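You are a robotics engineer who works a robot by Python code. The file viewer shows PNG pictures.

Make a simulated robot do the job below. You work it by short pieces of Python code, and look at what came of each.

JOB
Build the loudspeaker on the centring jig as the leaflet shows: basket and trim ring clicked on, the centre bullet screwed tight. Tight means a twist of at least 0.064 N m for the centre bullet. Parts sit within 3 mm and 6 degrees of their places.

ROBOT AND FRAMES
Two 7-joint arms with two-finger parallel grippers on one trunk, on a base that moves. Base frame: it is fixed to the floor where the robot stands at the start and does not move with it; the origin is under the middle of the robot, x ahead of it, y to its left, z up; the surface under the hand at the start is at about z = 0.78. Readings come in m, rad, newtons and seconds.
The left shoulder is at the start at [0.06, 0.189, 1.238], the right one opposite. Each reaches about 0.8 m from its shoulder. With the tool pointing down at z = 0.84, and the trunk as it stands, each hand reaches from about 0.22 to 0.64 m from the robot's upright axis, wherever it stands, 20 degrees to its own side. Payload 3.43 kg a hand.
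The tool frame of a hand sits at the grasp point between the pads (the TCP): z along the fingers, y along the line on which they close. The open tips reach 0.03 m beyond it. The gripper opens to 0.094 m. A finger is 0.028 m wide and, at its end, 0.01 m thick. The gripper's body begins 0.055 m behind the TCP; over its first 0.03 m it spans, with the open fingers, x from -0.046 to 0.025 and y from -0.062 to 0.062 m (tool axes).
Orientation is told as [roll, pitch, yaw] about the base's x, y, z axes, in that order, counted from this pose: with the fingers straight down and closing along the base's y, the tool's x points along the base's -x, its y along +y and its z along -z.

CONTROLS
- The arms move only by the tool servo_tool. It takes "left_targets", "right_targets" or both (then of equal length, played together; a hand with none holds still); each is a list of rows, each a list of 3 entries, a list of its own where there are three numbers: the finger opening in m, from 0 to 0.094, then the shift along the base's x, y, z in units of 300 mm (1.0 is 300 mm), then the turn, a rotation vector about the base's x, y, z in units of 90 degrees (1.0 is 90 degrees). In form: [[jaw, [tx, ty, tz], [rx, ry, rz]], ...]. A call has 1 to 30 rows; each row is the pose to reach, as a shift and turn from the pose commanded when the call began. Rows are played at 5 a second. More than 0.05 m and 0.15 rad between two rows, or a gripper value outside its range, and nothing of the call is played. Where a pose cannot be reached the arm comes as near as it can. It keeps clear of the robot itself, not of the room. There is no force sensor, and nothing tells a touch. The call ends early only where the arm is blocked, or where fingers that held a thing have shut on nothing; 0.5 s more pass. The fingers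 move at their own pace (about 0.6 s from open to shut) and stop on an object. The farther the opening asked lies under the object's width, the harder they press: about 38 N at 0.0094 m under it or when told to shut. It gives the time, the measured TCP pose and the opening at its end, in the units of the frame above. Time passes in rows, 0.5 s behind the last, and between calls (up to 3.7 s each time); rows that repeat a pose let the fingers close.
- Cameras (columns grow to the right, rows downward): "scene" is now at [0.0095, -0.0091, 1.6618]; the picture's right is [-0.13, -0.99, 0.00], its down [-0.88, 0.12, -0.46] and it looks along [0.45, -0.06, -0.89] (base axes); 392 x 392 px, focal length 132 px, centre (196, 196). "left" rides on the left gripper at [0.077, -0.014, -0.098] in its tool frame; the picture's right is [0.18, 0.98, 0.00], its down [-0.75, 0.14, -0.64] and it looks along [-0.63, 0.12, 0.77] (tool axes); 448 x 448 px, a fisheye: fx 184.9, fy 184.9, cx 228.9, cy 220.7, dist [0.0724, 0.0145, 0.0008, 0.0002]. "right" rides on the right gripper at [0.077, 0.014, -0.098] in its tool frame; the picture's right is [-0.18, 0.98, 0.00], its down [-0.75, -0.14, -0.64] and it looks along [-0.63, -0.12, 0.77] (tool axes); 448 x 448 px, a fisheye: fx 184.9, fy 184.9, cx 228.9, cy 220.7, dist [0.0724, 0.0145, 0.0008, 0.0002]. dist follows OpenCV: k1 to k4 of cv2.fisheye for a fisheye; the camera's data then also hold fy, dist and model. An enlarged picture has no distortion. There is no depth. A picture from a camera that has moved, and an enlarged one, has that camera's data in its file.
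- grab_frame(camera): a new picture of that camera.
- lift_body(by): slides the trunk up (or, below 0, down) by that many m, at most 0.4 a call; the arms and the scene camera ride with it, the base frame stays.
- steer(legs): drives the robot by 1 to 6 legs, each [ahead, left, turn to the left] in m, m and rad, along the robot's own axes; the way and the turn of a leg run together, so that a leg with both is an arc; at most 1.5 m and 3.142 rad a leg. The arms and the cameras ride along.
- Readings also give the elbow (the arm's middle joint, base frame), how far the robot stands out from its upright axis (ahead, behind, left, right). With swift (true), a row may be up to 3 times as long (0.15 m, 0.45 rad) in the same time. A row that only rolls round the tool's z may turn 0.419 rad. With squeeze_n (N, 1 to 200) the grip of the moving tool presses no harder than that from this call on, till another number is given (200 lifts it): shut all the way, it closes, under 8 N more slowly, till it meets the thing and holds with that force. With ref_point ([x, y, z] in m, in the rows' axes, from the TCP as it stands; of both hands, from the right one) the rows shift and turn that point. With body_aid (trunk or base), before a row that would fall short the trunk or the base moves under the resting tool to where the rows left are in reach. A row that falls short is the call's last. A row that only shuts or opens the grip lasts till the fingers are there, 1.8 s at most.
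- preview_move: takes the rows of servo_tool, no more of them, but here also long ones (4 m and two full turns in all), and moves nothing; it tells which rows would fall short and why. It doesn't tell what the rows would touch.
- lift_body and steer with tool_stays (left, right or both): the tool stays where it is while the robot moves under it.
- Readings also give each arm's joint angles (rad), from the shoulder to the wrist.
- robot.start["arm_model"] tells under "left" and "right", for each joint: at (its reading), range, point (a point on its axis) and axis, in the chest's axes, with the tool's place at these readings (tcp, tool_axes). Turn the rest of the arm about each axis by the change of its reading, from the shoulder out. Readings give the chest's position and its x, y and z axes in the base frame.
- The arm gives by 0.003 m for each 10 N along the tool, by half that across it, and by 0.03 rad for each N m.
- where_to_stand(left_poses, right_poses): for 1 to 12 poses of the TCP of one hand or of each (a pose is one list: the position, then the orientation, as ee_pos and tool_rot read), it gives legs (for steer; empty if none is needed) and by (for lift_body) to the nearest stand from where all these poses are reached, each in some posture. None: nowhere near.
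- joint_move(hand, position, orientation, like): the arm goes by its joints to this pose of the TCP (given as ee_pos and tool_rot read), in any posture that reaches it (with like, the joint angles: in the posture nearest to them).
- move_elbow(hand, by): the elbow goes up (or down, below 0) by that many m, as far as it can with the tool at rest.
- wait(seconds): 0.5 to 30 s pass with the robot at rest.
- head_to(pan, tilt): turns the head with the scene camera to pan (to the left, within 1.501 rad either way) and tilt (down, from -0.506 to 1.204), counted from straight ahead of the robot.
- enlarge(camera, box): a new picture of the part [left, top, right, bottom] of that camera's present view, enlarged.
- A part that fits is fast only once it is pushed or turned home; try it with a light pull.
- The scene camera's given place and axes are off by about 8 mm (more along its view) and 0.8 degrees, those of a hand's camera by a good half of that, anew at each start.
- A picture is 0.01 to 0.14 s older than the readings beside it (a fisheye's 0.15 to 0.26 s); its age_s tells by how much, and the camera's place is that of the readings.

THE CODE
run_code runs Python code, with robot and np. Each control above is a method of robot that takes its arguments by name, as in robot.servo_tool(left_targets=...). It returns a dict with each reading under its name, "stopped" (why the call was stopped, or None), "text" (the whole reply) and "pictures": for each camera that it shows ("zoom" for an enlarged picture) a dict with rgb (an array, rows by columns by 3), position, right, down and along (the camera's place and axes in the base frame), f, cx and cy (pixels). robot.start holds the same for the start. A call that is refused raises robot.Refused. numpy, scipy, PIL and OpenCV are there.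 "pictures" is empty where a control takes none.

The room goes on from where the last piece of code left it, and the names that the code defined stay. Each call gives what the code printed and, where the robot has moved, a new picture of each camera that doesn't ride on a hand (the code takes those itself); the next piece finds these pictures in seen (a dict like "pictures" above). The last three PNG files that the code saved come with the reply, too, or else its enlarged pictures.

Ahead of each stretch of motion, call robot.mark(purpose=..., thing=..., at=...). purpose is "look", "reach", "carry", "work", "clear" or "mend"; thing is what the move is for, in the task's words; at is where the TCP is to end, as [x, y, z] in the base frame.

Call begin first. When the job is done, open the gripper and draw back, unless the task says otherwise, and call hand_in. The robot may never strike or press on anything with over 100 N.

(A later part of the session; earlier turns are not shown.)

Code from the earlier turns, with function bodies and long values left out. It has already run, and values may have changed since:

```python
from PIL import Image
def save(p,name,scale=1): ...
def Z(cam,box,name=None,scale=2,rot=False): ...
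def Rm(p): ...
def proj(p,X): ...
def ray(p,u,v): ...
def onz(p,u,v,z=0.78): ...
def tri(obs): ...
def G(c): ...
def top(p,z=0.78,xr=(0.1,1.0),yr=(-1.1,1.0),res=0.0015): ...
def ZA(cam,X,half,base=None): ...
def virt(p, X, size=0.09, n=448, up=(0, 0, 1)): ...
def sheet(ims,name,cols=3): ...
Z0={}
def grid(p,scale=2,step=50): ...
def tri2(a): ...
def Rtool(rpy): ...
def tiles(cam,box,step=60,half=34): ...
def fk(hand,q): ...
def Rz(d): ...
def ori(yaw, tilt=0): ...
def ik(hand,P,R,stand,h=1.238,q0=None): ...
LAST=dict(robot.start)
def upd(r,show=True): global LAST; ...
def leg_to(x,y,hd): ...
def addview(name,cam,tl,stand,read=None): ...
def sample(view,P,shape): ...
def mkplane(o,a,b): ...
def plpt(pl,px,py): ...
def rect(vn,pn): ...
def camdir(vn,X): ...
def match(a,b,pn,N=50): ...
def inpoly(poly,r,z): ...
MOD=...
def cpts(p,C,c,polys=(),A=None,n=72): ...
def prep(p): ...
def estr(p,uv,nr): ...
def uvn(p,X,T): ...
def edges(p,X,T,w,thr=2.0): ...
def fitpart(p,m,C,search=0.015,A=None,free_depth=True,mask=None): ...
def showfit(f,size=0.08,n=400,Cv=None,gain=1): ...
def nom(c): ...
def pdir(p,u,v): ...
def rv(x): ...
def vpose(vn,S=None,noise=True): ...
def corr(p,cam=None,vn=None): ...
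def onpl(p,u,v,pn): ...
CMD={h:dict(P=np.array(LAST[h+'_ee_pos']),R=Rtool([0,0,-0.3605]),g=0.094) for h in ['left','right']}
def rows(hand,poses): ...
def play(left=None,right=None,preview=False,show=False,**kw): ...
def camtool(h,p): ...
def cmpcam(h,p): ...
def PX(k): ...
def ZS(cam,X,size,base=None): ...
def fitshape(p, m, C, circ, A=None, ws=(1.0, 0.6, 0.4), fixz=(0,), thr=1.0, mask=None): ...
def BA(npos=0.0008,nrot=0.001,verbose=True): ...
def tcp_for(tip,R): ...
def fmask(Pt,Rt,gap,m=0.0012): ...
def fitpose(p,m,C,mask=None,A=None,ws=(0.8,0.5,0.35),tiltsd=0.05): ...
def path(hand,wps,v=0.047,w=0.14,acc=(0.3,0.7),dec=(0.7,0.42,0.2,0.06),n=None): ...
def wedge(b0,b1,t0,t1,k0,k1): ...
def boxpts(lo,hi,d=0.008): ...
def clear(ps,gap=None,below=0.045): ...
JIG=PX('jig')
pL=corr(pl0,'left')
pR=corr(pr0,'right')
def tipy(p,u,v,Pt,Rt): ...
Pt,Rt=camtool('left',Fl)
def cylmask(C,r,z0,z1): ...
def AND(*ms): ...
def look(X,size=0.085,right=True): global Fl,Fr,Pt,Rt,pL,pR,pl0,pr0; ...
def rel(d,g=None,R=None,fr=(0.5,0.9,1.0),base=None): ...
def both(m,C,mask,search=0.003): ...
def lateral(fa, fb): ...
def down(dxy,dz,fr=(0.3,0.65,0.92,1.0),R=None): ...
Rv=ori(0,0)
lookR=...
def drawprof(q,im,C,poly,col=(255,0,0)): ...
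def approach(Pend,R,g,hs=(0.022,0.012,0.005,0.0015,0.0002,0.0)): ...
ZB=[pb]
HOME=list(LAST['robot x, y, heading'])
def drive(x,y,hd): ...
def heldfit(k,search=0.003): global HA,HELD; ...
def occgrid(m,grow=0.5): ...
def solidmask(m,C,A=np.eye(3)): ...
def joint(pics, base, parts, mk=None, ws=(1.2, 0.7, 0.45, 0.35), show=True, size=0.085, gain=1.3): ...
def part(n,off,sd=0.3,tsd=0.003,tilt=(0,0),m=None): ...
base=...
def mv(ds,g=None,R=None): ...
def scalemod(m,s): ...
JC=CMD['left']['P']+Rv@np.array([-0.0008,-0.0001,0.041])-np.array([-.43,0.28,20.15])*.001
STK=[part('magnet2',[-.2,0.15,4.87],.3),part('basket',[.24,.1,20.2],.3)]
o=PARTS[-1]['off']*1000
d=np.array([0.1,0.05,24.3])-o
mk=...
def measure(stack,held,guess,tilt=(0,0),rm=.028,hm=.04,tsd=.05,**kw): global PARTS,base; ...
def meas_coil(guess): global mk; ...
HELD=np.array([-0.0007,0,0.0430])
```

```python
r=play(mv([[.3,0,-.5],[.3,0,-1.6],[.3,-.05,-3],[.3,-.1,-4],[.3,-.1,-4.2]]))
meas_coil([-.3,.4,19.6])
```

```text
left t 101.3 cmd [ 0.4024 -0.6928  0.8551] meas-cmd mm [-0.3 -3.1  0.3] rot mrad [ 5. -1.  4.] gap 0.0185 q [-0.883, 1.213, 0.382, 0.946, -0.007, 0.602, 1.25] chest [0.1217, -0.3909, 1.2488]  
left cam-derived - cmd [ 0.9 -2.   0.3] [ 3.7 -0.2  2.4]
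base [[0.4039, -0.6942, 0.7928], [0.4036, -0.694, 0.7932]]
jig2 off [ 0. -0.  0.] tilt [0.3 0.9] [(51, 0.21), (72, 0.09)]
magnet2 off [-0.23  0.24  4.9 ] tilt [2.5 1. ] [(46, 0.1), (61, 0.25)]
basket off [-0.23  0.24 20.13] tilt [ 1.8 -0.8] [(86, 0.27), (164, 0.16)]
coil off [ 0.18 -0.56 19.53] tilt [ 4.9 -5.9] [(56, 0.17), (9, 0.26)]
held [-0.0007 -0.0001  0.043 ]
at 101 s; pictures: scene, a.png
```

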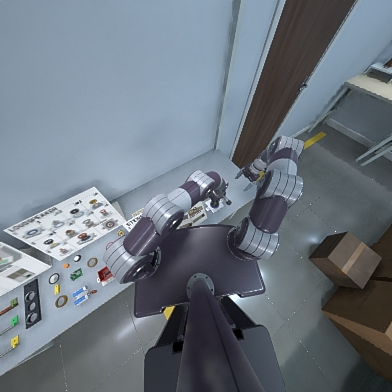

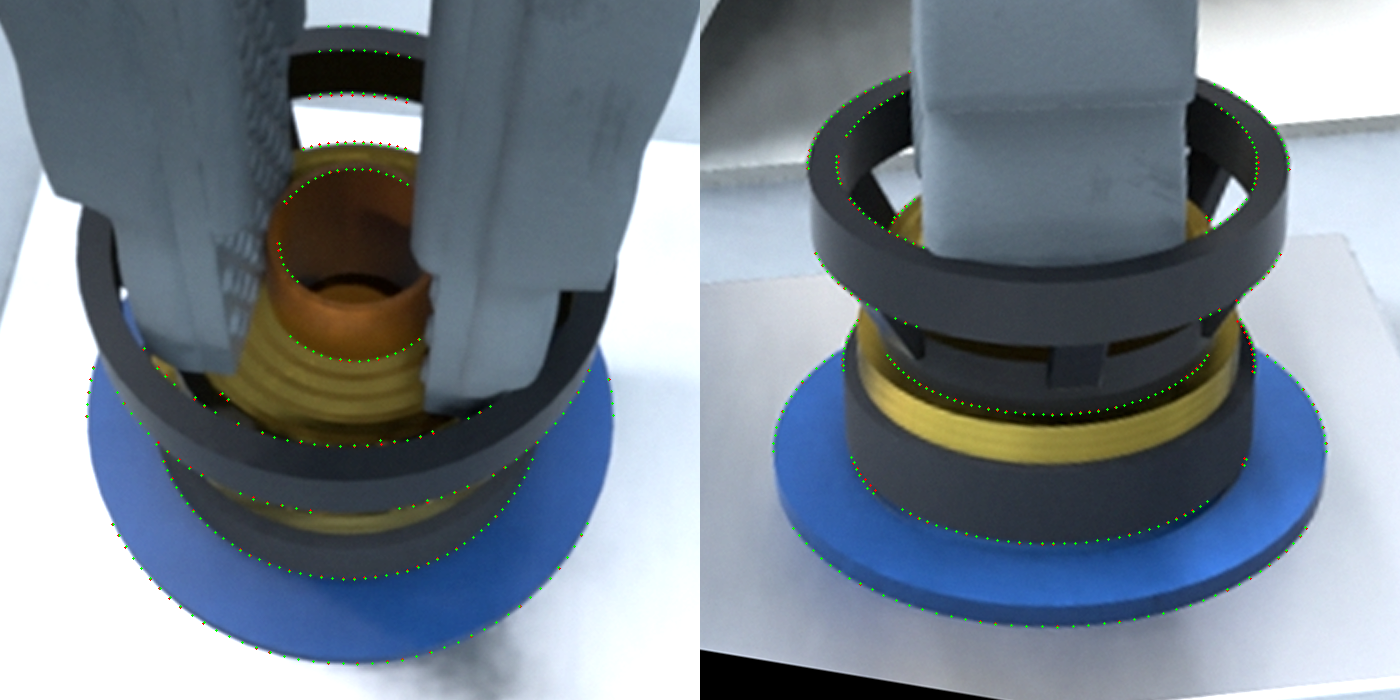

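```python
r=play(mv([[-.15,.45,-.5],[-.15,.5,-1.7],[-.15,.5,-2.8],[-.15,.5,-3.0]]))
meas_coil([-.1,.1,16.6])
```

```text
left t 102.2 cmd [ 0.4023 -0.6923  0.8521] meas-cmd mm [-0.6 -2.2  1. ] rot mrad [ 3. -3.  4.] gap 0.0185 q [-0.885, 1.215, 0.386, 0.946, -0.007, 0.595, 1.253] chest [0.1216, -0.3908, 1.2489]  
left cam-derived - cmd [-1.2 -1.4  0.1] [ 4.8 -1.3  2.8]
base [[0.4024, -0.6936, 0.7922], [0.4036, -0.6939, 0.7933]]
jig2 off [ 0. -0.  0.] tilt [0.4 0.8] [(51, 0.29), (72, 0.1)]
magnet2 off [-0.21  0.23  4.87] tilt [2.9 0.2] [(47, 0.12), (61, 0.22)]
basket off [-0.23  0.2  20.09] tilt [ 2.1 -3.4] [(92, 0.25), (165, 0.17)]
coil off [-0.49  0.06 16.81] tilt [ 4.8 -5.9] [(51, 0.15), (4, 1.03)]
held [-0.0008 -0.0001  0.0432]
at 102 s; pictures: scene, a.png
```

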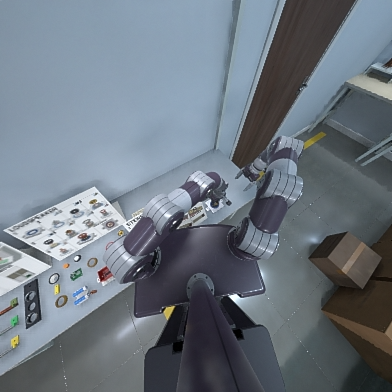

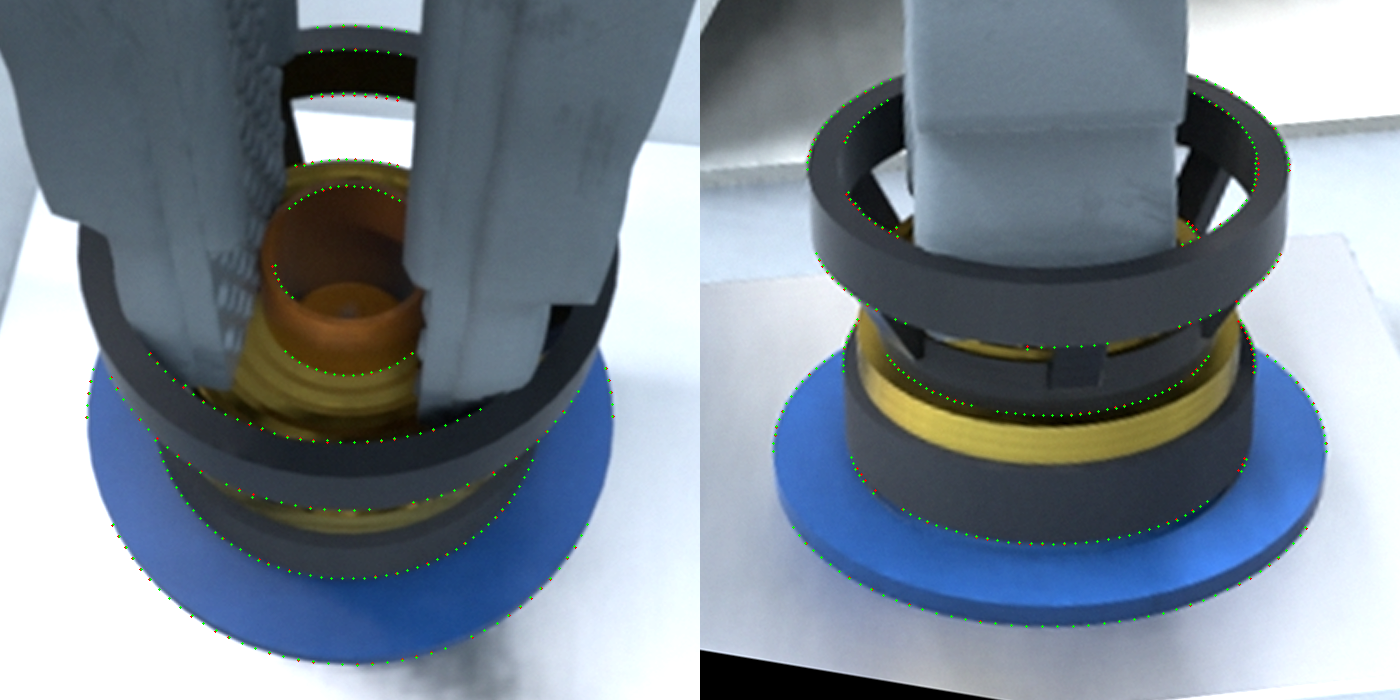

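```python
robot.mark(purpose='clear',thing='voice coil',at=(CMD['left']['P']+[0,0,.03]).tolist())
r=play(mv([[0,0,0]],g=0.0216),squeeze_n=200)
meas_coil([-.3,.1,16.6])
```

```text
left t 102.8 cmd [ 0.4023 -0.6923  0.8521] meas-cmd mm [-0.5 -4.   0.9] rot mrad [ 5. -1.  4.] gap 0.0205 q [-0.881, 1.22, 0.38, 0.941, -0.005, 0.6, 1.248] chest [0.1215, -0.3908, 1.2489]  
left cam-derived - cmd [-0.1 -1.9  1. ] [ 4.2 -1.   1. ]
base [[0.4034, -0.6942, 0.7936], [0.4039, -0.6938, 0.793]]
jig2 off [-0.  0.  0.] tilt [ 0.4 -0.3] [(52, 0.26), (72, 0.11)]
magnet2 off [0.01 0.09 4.84] tilt [3.7 2.6] [(47, 0.37), (58, 0.31)]
basket off [ 0.49 -0.16 20.28] tilt [1.6 1.1] [(92, 0.22), (158, 0.15)]
coil off [-0.07 -0.03 16.75] tilt [ 3. -6.] [(59, 0.29), (3, 0.13)]
held [-0.0011 -0.0002  0.0427]
at 103 s; pictures: scene, a.png
```

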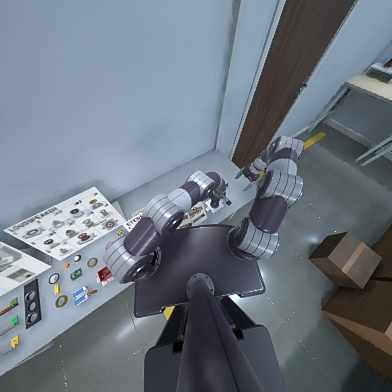

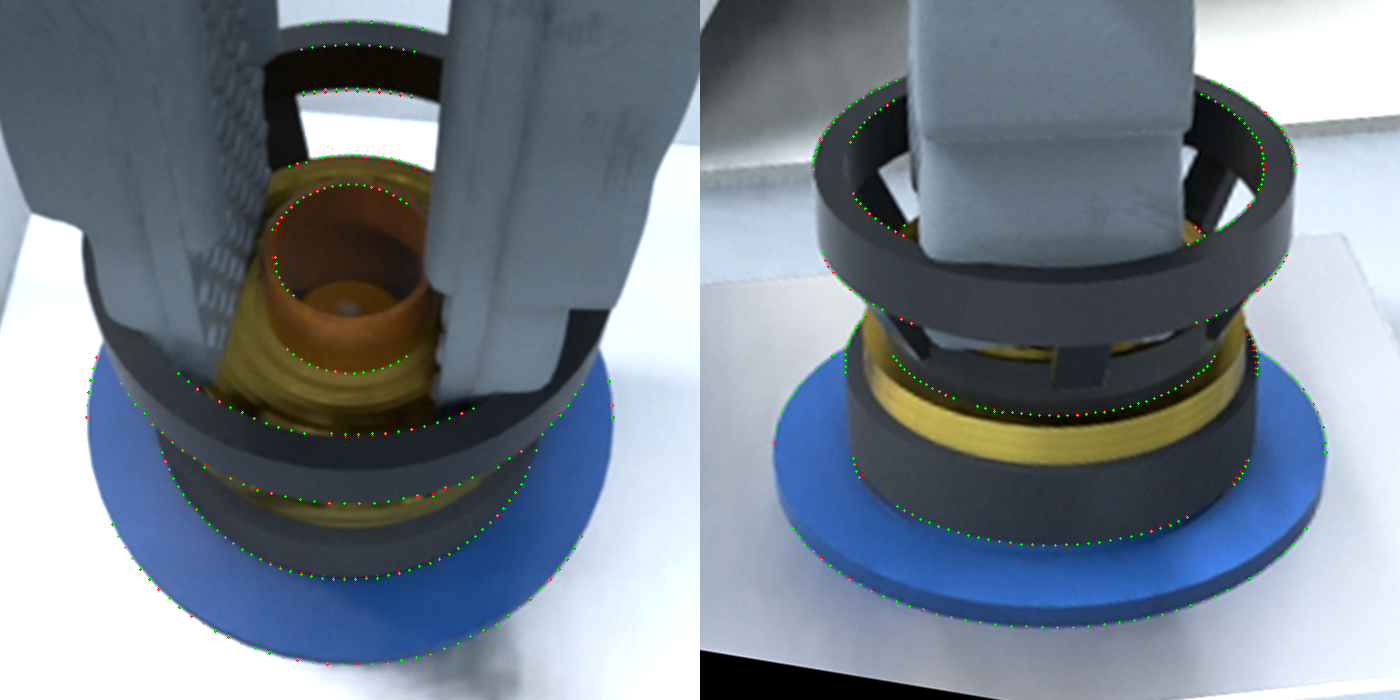

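```python
r=play(mv([[0,0,.8],[0,0,2.0],[0,0,2.5]]))
HELD=np.array([-0.001,0,0.0452])
meas_coil([-.1,.0,16.7])
```

```text
left t 103.7 cmd [ 0.4023 -0.6923  0.8546] meas-cmd mm [-0.8 -2.6 -1.6] rot mrad [ 5. -1.  4.] gap 0.0205 q [-0.885, 1.213, 0.384, 0.946, -0.007, 0.599, 1.251] chest [0.1217, -0.391, 1.2488]  
left cam-derived - cmd [ 0.2 -2.6 -0.5] [ 5.1 -2.2  1.3]
base [[0.4042, -0.6943, 0.7929], [0.4036, -0.6939, 0.7933]]
jig2 off [ 0.  0. -0.] tilt [0.3 0.8] [(50, 0.24), (72, 0.09)]
magnet2 off [-0.25  0.13  4.9 ] tilt [1.6 0.5] [(47, 0.09), (61, 0.25)]
basket off [-0.53 -0.15 21.9 ] tilt [-0.3 -0.4] [(92, 0.29), (160, 0.17)]
coil off [-0.59 -0.13 18.19] tilt [ 3.4 -6. ] [(59, 0.15), (3, 0.59)]
held [-0.001   0.0002  0.0429]
at 104 s; pictures: scene, a.png
```

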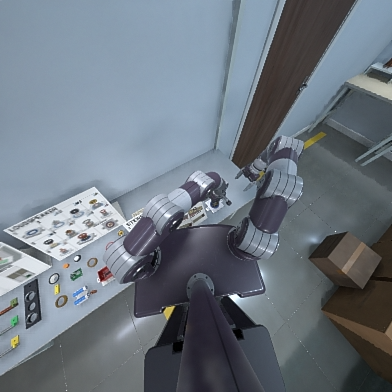

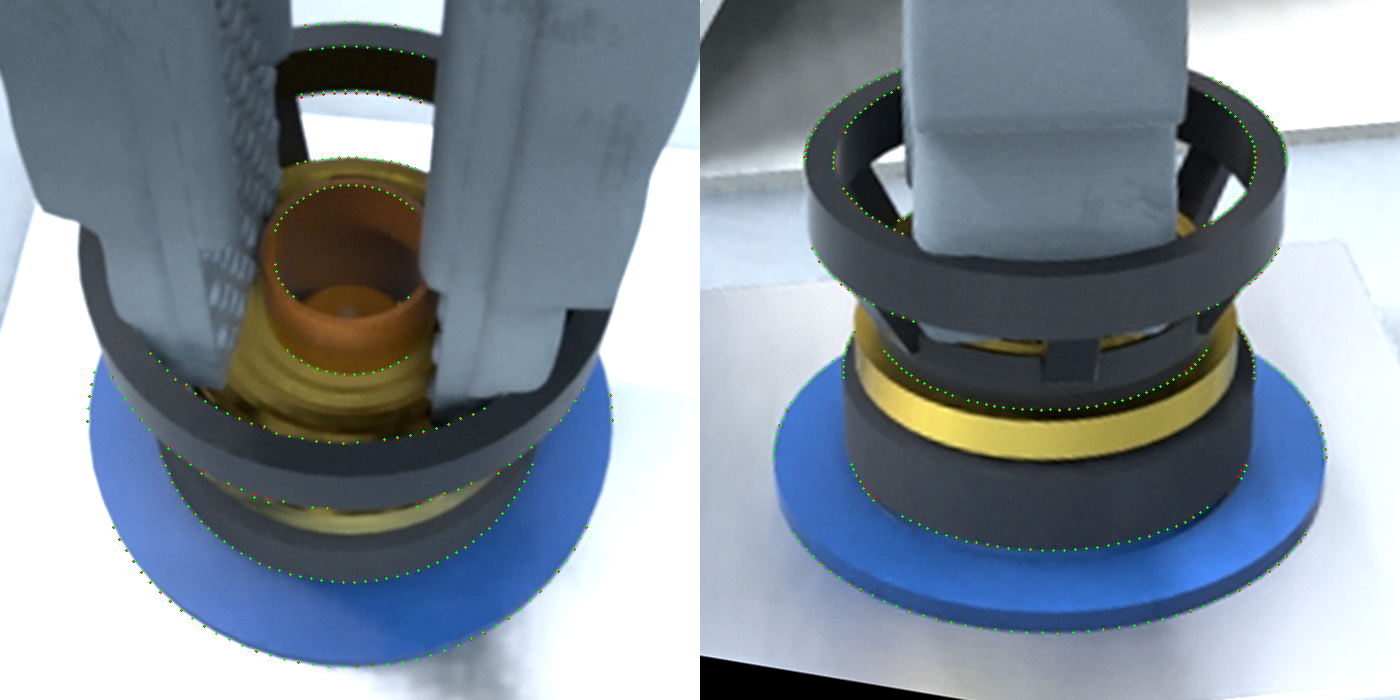

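```python
robot.mark(purpose='mend',thing='voice coil',at=(CMD['left']['P']+[.001,0,-.0015]).tolist())
r=play(mv([[.1,.1,-1.0],[.2,.2,-1.6]])+mv([[.2,.2,-1.6]],g=0.0170)+mv([[.8,.2,-1.2]],g=0.0170)+mv([[.8,.2,-1.2]],g=0.0203)+mv([[1.3,.2,-.6],[1.3,.2,0.2]],g=0.0203))
HELD=np.array([-0.0005,0,0.044])
meas_coil([-.1,.0,16.9])
```

```text
left t 105.6 cmd [ 0.4036 -0.6921  0.8548] meas-cmd mm [-1.4 -3.5  0.4] rot mrad [6. 0. 3.] gap 0.0188 q [-0.881, 1.213, 0.382, 0.946, -0.005, 0.604, 1.246] chest [0.1216, -0.3909, 1.2488]  
left cam-derived - cmd [ 0.6 -2.9  0.6] [ 4.8 -0.7  1.8]
base [[0.4048, -0.695, 0.7937], [0.4035, -0.6942, 0.7934]]
jig2 off [ 0.  0. -0.] tilt [0.5 1.1] [(52, 0.3), (72, 0.14)]
magnet2 off [-0.24  0.13  4.94] tilt [ 1.2 -0.9] [(46, 0.08), (60, 0.21)]
basket off [-0.31  0.29 20.05] tilt [-0.4  0.7] [(83, 0.45), (159, 0.17)]
coil off [ 0.57  0.22 18.55] tilt [ 4.6 -5.9] [(58, 0.22), (7, 0.19)]
held [-0.0011 -0.      0.0431]
at 106 s; pictures: scene, a.png
```

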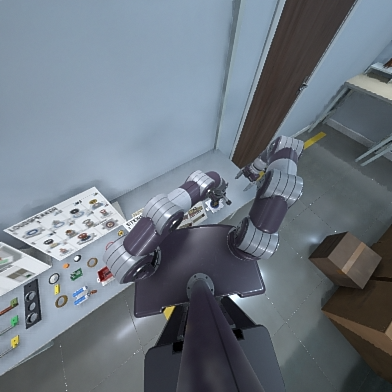

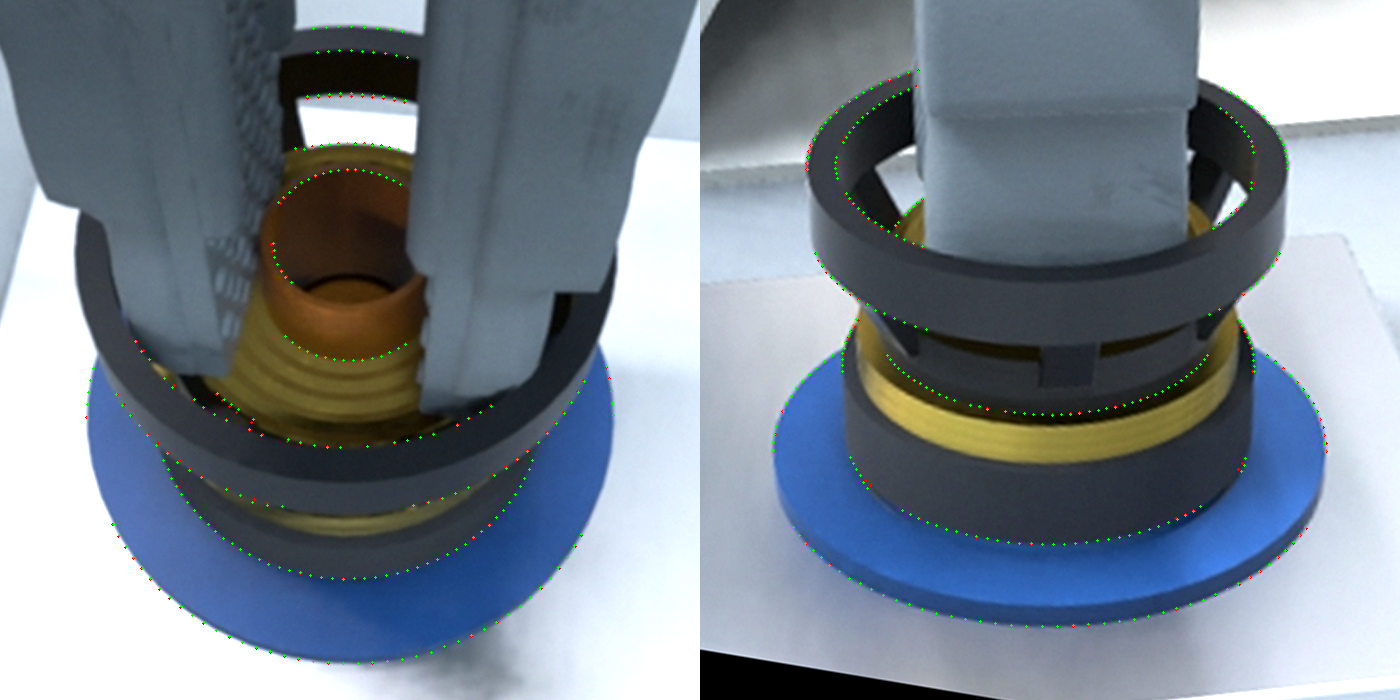

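```python
r=play(mv([[0,0,0]],g=0.008)+mv([[0,0,0]],g=0.0208)+mv([[0,0,1.0],[0,0,2.2],[0,0,2.5]],g=0.0208))
HELD=np.array([-0.0008,0,0.047])
meas_coil([0.2,.2,16.7])
```

```text
left t 107.3 cmd [ 0.4036 -0.6921  0.8573] meas-cmd mm [-0.6 -2.3  0. ] rot mrad [2. 2. 4.] gap 0.0205 q [-0.88, 1.203, 0.386, 0.955, -0.002, 0.597, 1.243] chest [0.1217, -0.3909, 1.2488]  
left cam-derived - cmd [ 0.8 -1.8 -1.1] [1.3 0.  2.5]
base [[0.4039, -0.6942, 0.7926], [0.4036, -0.694, 0.7932]]
jig2 off [-0.  0.  0.] tilt [0.4 0.9] [(52, 0.24), (72, 0.09)]
magnet2 off [-0.1   0.09  4.9 ] tilt [3.1 0.4] [(46, 0.09), (58, 0.25)]
basket off [ 0.33  0.17 20.15] tilt [ 0.7 -1.2] [(99, 0.28), (174, 0.17)]
coil off [ 0.39  0.14 16.71] tilt [ 4.3 -5.4] [(63, 0.18), (22, 0.25)]
held [ 0.     -0.0003  0.0468]
at 107 s; pictures: scene, a.png
```

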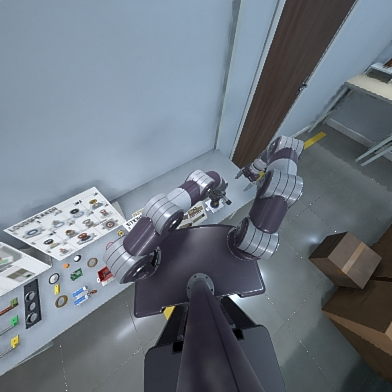

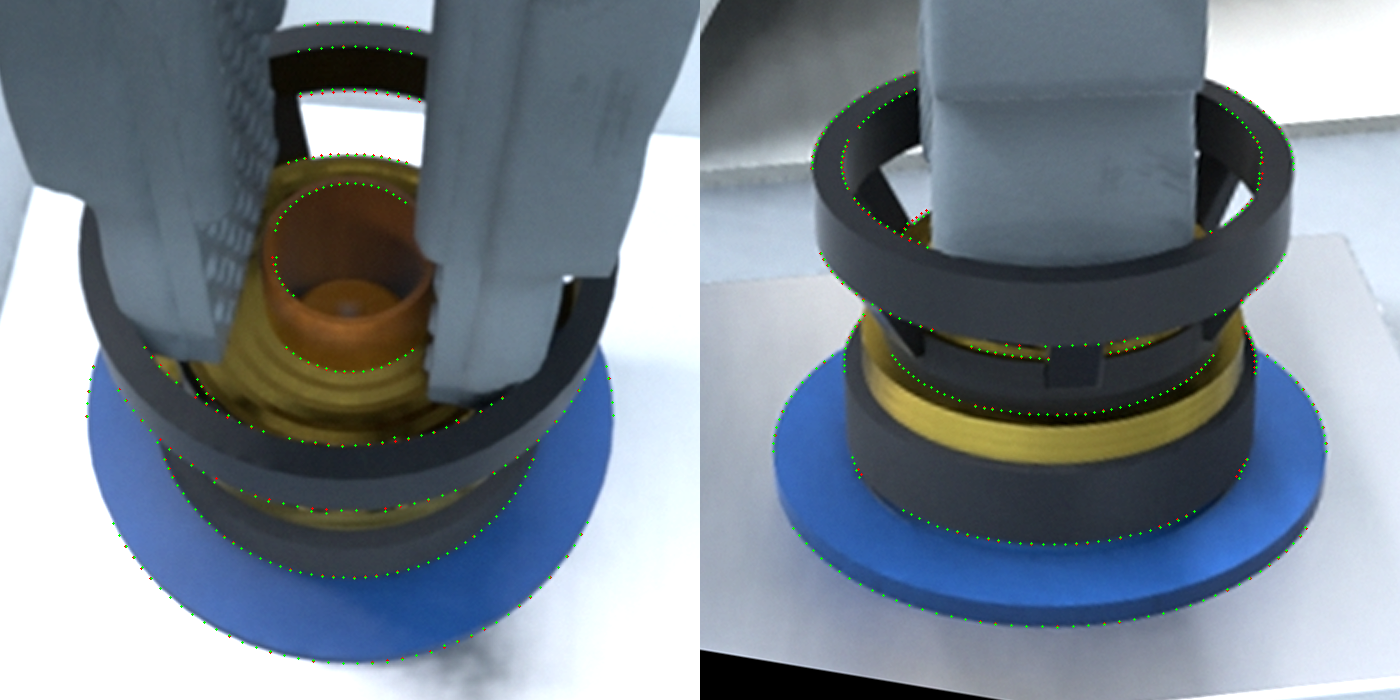

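```python
robot.mark(purpose='clear',thing='voice coil',at=(CMD['left']['P']+[0,0,.014]).tolist())
r=play(mv([[-.1,0,1.5],[-.2,0,3.5],[-.2,0,6],[-.2,0,9],[-.2,0,12],[-.2,0,14]]))
HELD=np.array([0,0,0.0605])
meas_coil([0.3,.2,16.7])
```

```text
left t 108.7 cmd [ 0.4034 -0.6921  0.8713] meas-cmd mm [-2.3 -4.3  1. ] rot mrad [2. 2. 4.] gap 0.0205 q [-0.881, 1.155, 0.391, 0.984, -0.002, 0.607, 1.244] chest [0.1217, -0.3909, 1.2488]  
left cam-derived - cmd [-1.  -3.4  1.7] [ 0.6 -0.2  2.3]
base [[0.4029, -0.6947, 0.7967], [0.4037, -0.6941, 0.7933]]
jig2 off [-0.  0.  0.] tilt [0.5 1.5] [(53, 0.25), (72, 0.12)]
magnet2 off [ 0.05 -0.12  4.86] tilt [2.4 2.1] [(45, 0.16), (61, 0.32)]
basket off [ 0.2  -0.27 20.14] tilt [1.6 0.2] [(101, 0.21), (211, 0.17)]
coil off [-0.03 -0.08 16.73] tilt [ 3.2 -5.3] [(81, 0.19), (23, 0.21)]
held [-0.0005  0.0006  0.0595]
at 109 s; pictures: scene, a.png
```

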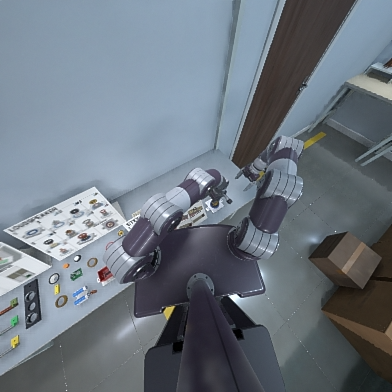

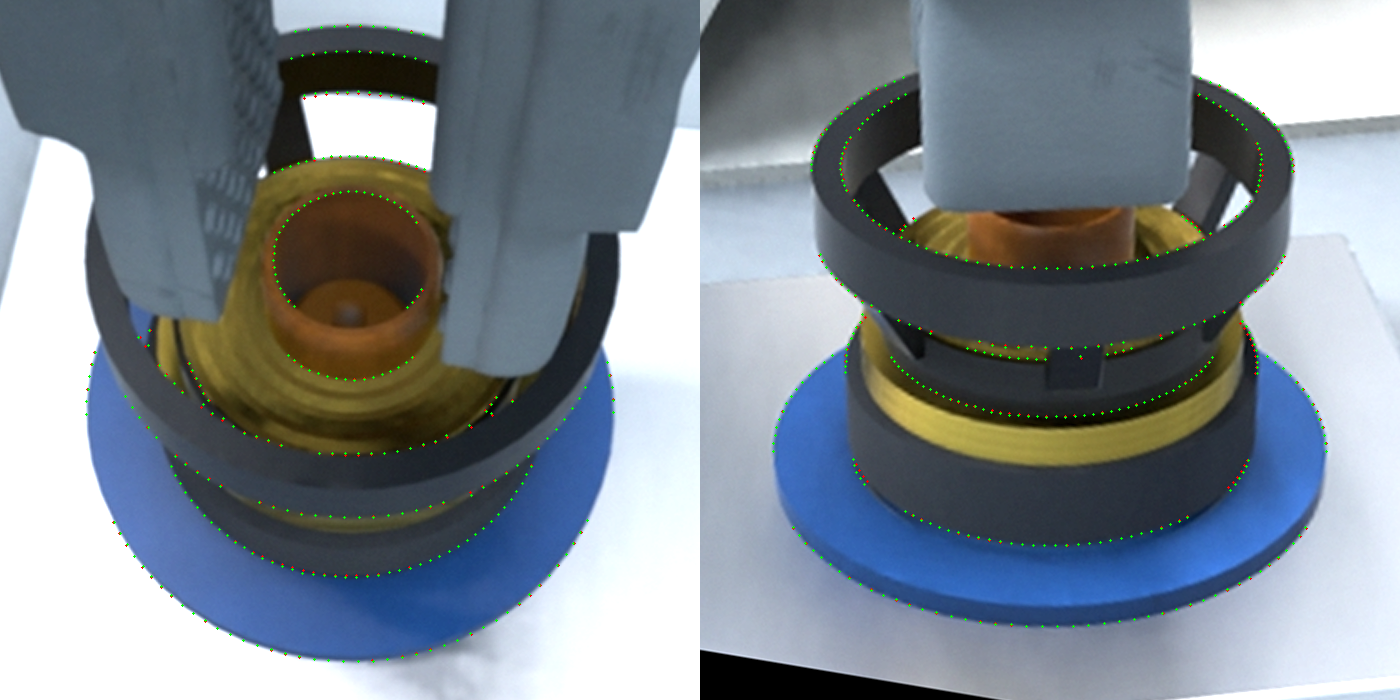

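```python
CN=PX('cone'); DY=0.135
ps=path('left',[([0.404,-0.690,0.96],Rv,0.0208),([0.42,-0.61,1.095],Rv,0.04),([0.48,-0.38,1.125],Rv,0.06),([0.48,-0.12,1.118],Rv,0.072),([0.47,0.08,1.03],Rv,0.072),([CN[0],CN[1]-DY,0.93],Rv,0.072)],v=0.049,dec=(0.7,0.35,0.1))
clear(ps,below=0)
r=play(ps,preview=True)
if 'every row' in r['text']:
    robot.mark(purpose='reach',thing='cone',at=(CN+[0,0,0.036]).tolist())
    r=play(ps)
    im=lookR(JIG+[0,0,.022]); Fl=G('left'); pc2=corr(ZS('left',CN+[0,0,.008],0.08,Fl),'left'); ZB.append(corr(ZS('left',[0.288,0.156,0.796],0.06,Fl),'left'))
    sheet([im,virt(pc2,CN+[0,0,.008],0.08,700)['rgb']],'b.png',2)
    HOME2=list(LAST['robot x, y, heading'])
    r=drive(HOME2[0],HOME2[1]+DY,np.degrees(HOME2[2]))
    if not r['stopped']:
        ps=path('left',[(CN+[0.002,-0.003,0.055],Rv,0.072)],v=0.03,dec=(0.7,0.42,0.2,0.06,0.01))
        r=play(ps)
        look(CN+[0,0,.008],0.09,right=False); mk=fmask(Pt,Rt,LAST['left_finger_gap'])
        fc=fitpart(pL,MOD['cone'],CN,0.008,mask=mk); print(fc['C'],'rel',fc['C']-Pt,np.median(abs(fc['res'])))
        sheet([showfit(fc,0.075,900,gain=1.3)],'a.png',1)
```

```text
27 rows; clearance mm [ 43  44  45  49  55  53  50  41  39  40  44  45  44  43  42  41  40  44
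  75 115 148 179 165 150 138 133 131]
every row is in reach
left t 115.2 cmd [0.4642 0.2118 0.93  ] meas-cmd mm [-2.6 -1.8  1.1] rot mrad [ 2. -4.  9.] gap 0.0731 q [1.471, 0.995, 0.407, 1.066, 0.003, 0.67, -1.108] chest [0.121, -0.3865, 1.2468]  
left [0.4695 0.3439 0.93  ] meas-cmd [-8.6  2.2 -0.4] 0.0731
right [ 0.4034 -0.7609  0.9405] meas-cmd [1.1 4.1 0.8] 0.094
117.0 [0.123, -0.2529, -0.359] None
left t 118.8 cmd [0.4662 0.3438 0.836 ] meas-cmd mm [-9.3  0.6  0.7] rot mrad [ 2. -3. 10.] gap 0.0731 q [1.478, 1.278, 0.38, 0.881, 0.005, 0.6, -1.115] chest [0.1212, -0.2518, 1.2472]  
left cam-derived - cmd [-8.8  0.9  1.5] [ 1.8 -3.   7.7]
[0.4627 0.3463 0.7786] rel [ 0.0053  0.0015 -0.059 ] 0.23161528098319034
at 119 s; pictures: scene, b.png, a.png
```

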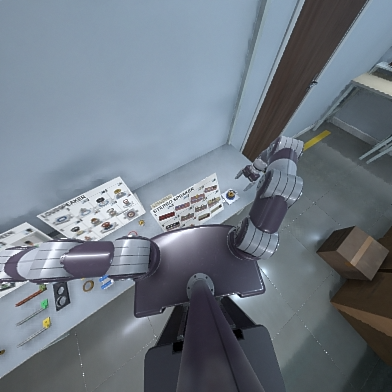

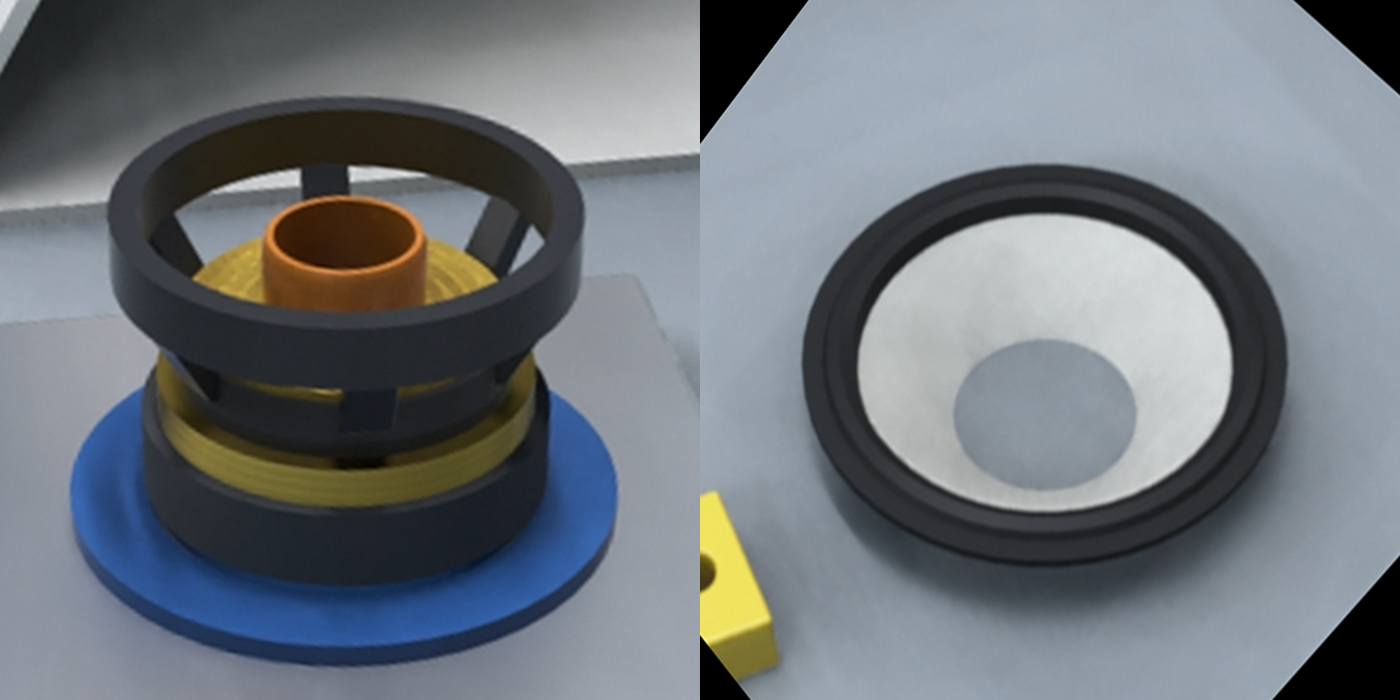

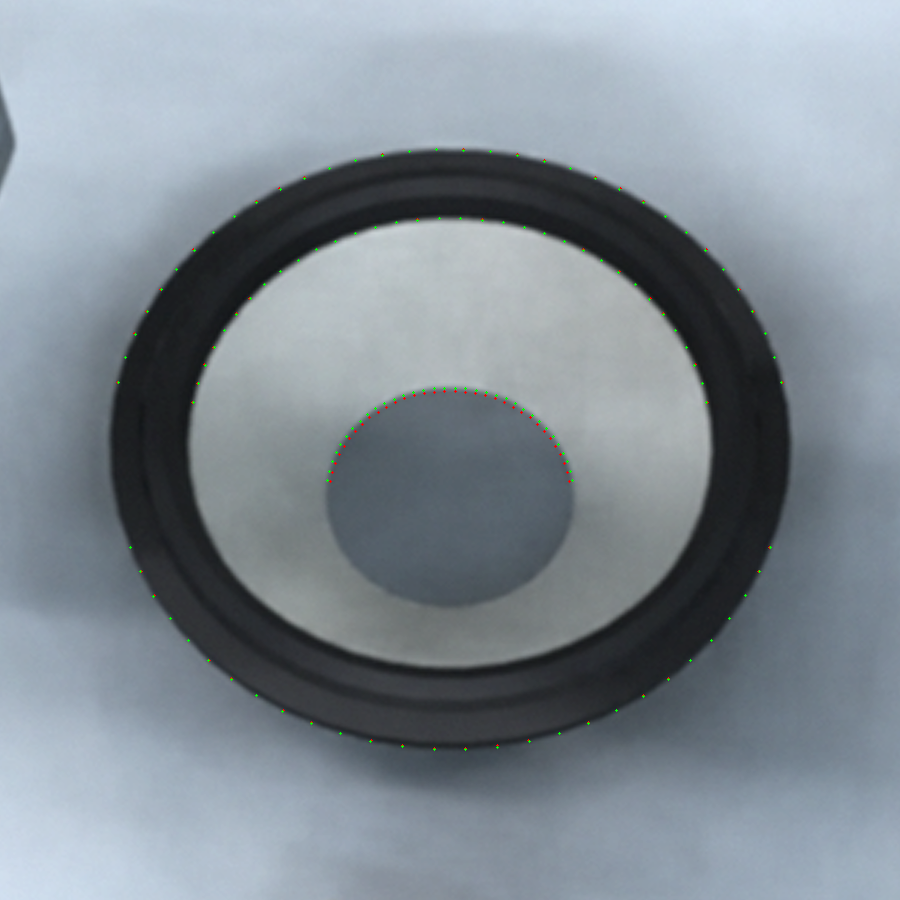

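```python
ims=[]
for p_,f0 in ((pL,fc),(pc2,fitpart(pc2,MOD['cone'],CN,0.008)),(corr(Z0['right','cone'],vn='r0'),None)):
    f0=f0 or fitpart(p_,MOD['cone'],CN,0.006,free_depth=False)
    o=p_['position']; X=f0['C']+[0,0,.012]; X=o+(X-o)*((0.7808+.0115-o[2])/(X[2]-o[2])); X[2]=0.7808
    f=fitshape(p_,None,X,[(27.3,12.3,[(-180,-90),(90,180)]),(27.3,10.8,[(-75,75)]),(21.3,10.8,[(-180,-100),(100,180)]),(10.5,0.3,[(-180,-60),(60,180)])]); ims.append(showfit(f,0.065,500,gain=2))
    if p_ is pL: print('rel',f['C']-Pt)
sheet(ims,'a.png')
```

```text
[0.4617 0.3461 0.7808] [(np.float64(27.18), np.float64(12.3), 60), (np.float64(27.2), np.float64(10.38), 50), (np.float64(21.16), np.float64(10.57), 54), (np.float64(10.64), np.float64(-0.24), 80)] 0.06
rel [ 0.0043  0.0013 -0.0568]
[0.4623 0.3443 0.7808] [(np.float64(27.2), np.float64(12.3), 60), (np.float64(27.3), np.float64(10.81), 50), (np.float64(21.1), np.float64(10.62), 54), (np.float64(10.65), np.float64(-0.14), 80)] 0.06
[0.4642 0.3466 0.7808] [(np.float64(27.18), np.float64(12.3), 60), (np.float64(27.27), np.float64(10.6), 32), (np.float64(21.07), np.float64(10.72), 54), (np.float64(10.66), np.float64(-0.1), 77)] 0.06
at 119 s; pictures: a.png
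```

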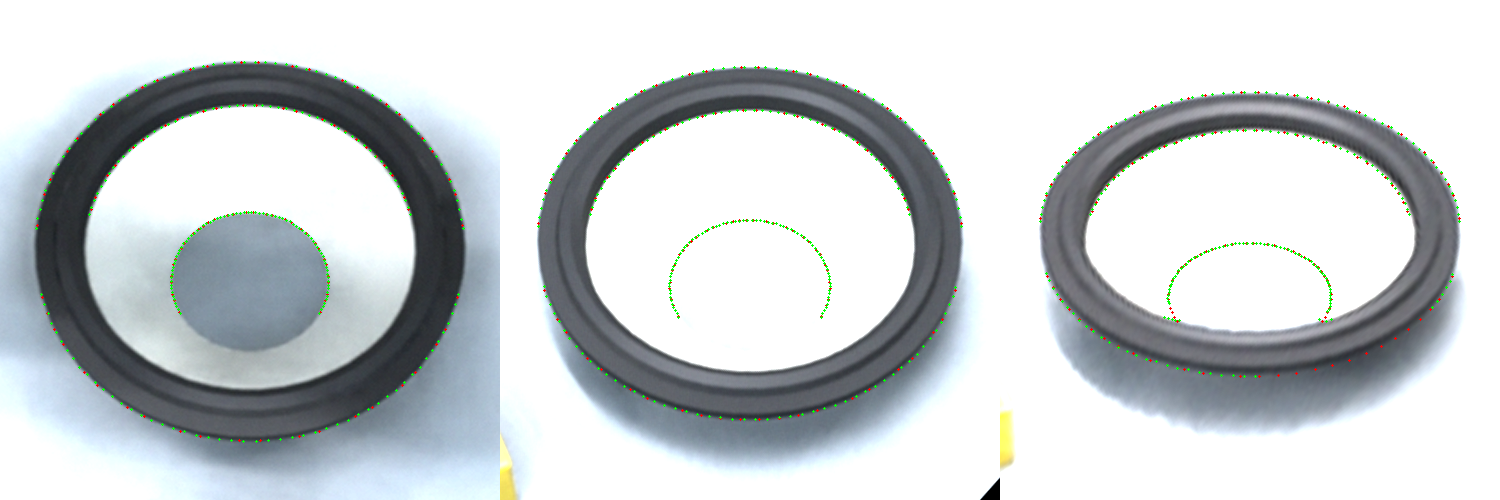

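```python
MOD['cone']=dict(polys=[[(10.65,0),(11.6,0),(22,10.8),(27.2,10.8),(27.2,12.4),(24.8,12.4),(23,13.8),(21.2,12.4),(21.1,10.8)]],circ=[(27.2,12.45,[(-180,-88),(88,180)]),(27.22,10.75,[(-75,75)]),(21.12,10.8,[(-180,-100),(100,180)]),(10.65,0,[(-180,-60),(60,180)])])
ps=rel([0.0045,0.0013,-0.0224],g=0.064,fr=(0.3,0.7,0.93,1.0)); ps+=[(ps[-1][0],ps[-1][1],0.0)]
r=play(ps,squeeze_n=20)
HELD=np.array([0,0,0.0346]); CMD['left']['P']=CMD['left']['P']+[-0.008,0.002,0]
gc=heldfit('cone',0.005)
```

```text
left t 121.1 cmd [0.4707 0.3451 0.8136] meas-cmd mm [-9.6  1.8 -0.5] rot mrad [ 0. -3.  9.] gap 0.0535 q [1.471, 1.382, 0.34, 0.799, 0.005, 0.618, -1.11] chest [0.1212, -0.2517, 1.2472]  
left cam-derived - cmd [-1.2 -1.1 -0.3] [ 0.3 -1.   6.4]
held [-0.0001 -0.0002  0.0329] axis in tool [-0.0022  0.0042 -1.    ] res 0.0673190186131269
at 121 s; pictures: scene, a.png
```

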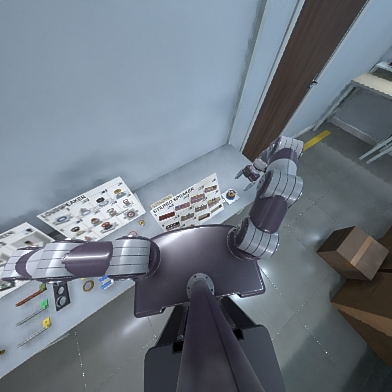

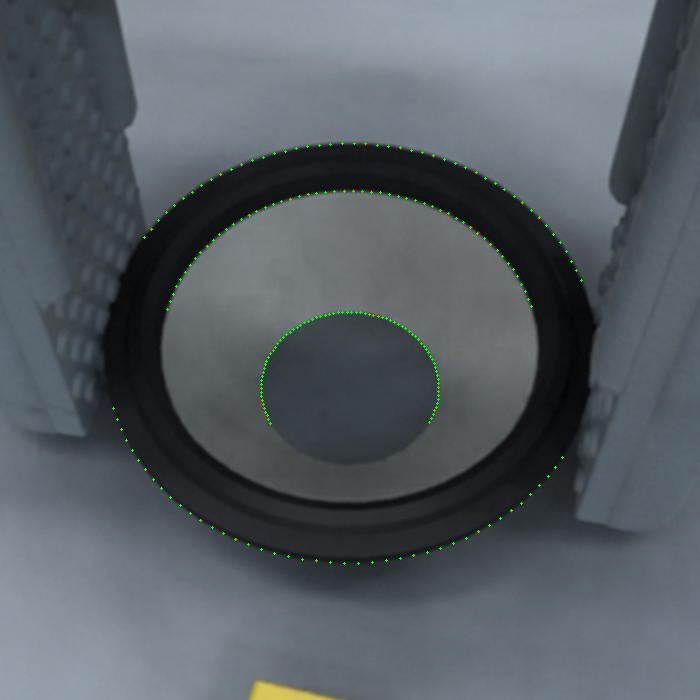

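```python
g=0.0
robot.mark(purpose='carry',thing='cone',at=(JC+[0,0,0.072]).tolist())
c=CMD['left']['P']
ps=path('left',[(c+[0,-.002,.06],Rv,g),([0.465,0.27,1.0],Rv,g)],v=0.04,acc=(0.15,0.45,0.8),dec=(0.7,0.35,0.1))
r=play(ps); gc=heldfit('cone')
if not r['stopped'] and abs(HELD[2]-0.0329)<0.001:
    r=drive(HOME[0],HOME[1]+0.002,np.degrees(HOME[2]))
    print(r['chest position'],r['chest axes'])
```

```text
left t 123.3 cmd [0.465 0.27  1.   ] meas-cmd mm [-3.  -1.   2.7] rot mrad [ 2. -3. 10.] gap 0.0535 q [1.389, 0.599, 0.536, 1.424, 0.003, 0.579, -1.026] chest [0.1211, -0.2523, 1.2472]  
left cam-derived - cmd [-3.5 -0.6  2.2] [ 0.9 -1.   8.3]
held [-0.0004 -0.0002  0.0333] axis in tool [-0.0001  0.0036 -1.    ] res 0.1642161947384056
left [0.4566 0.1317 1.    ] meas-cmd [ 2.4 -1.1  2.4] 0.0535
right [ 0.397  -0.8993  0.9405] meas-cmd [3.6 2.3 0.4] 0.094
125.2 [0.1156, -0.392, -0.357] None
[0.1185, -0.3924, 1.2481] [[0.9371, -0.3491, -0.0011], [0.3491, 0.9371, -0.0003], [0.0011, -0.0001, 1.0]]
at 125 s; pictures: scene, a.png
```

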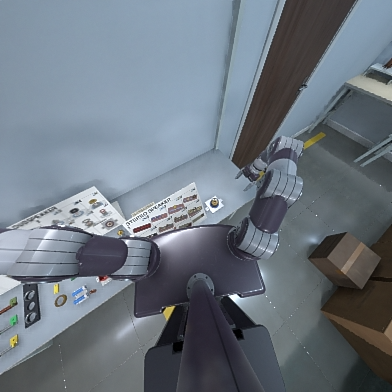

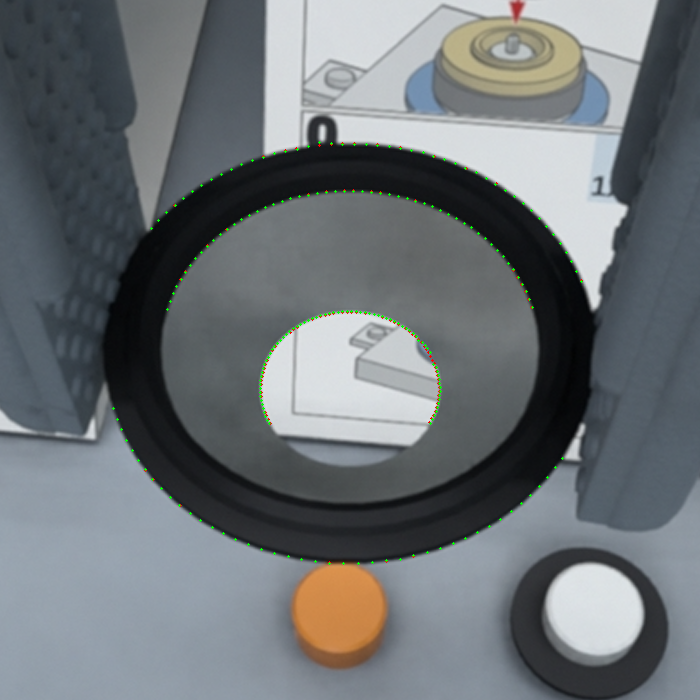

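```python
HELD=np.array([-0.0002,-0.0002,0.033])
CMD['left']['P']=CMD['left']['P']+[0.006,0,0]
Pj=JC+[0,0,0.047]-Rv@HELD
ps=path('left',[([0.47,0.0,1.09],Rv,g),([0.48,-0.16,1.13],Rv,g),([0.48,-0.38,1.13],Rv,g),([0.42,-0.61,1.10],Rv,g),(Pj+[0,0.002,0.10],Rv,g),(Pj+[0,0,0.036],Rv,g)],v=0.047,acc=(0.3,0.7),dec=(0.8,0.5))+approach(Pj,Rv,g)
clear(ps,0.055,0.033)
r=play(ps)
def meas_cone(guess,tsd=.03):
    global mk
    look(JIG+[0,0,.034],0.095); mk=fmask(Pt,Rt,LAST['left_finger_gap']); Image.open('a.png').save('b.png')
    measure([part('magnet2',[0.05,-.1,4.88],.3),part('basket',[.2,-.27,20.14],.5,.005)],'cone',guess,hm=.07,rm=.031,gain=1.8,tsd=tsd,size=0.09)
meas_cone([0,0,48])
```

```text
30 rows; clearance mm [162 170 182 152 113  76  52  46  47  47  47  47  47  46  43  38  36  37
  42  48  56  50  46  45  44  43  43  43  43  43]
left t 132.0 cmd [ 0.4036 -0.6923  0.8738] meas-cmd mm [-3.9  0.   3.4] rot mrad [ 2. -4.  9.] gap 0.0535 q [-0.88, 1.131, 0.417, 1.009, -0.007, 0.583, 1.251] chest [0.1182, -0.3945, 1.2508]  
left cam-derived - cmd [-4.   1.   1.8] [ 2.3 -2.3  7.7]
base [[0.4038, -0.6929, 0.7937], [0.4043, -0.6936, 0.7934]]
jig2 off [-0.  0.  0.] tilt [0.4 1.2] [(48, 0.34), (72, 0.14)]
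magnet2 off [ 0.07 -0.11  4.84] tilt [2.1 1.7] [(45, 0.13), (60, 0.24)]
basket off [ 0.16 -0.28 20.09] tilt [2.  0.9] [(51, 0.19), (175, 0.18)]
cone off [-3.39  1.56 48.45] tilt [-3.7 -0. ] [(171, 0.14), (68, 0.29)]
held [-0.0008 -0.0001  0.0334]
at 132 s; pictures: scene, b.png, a.png
```

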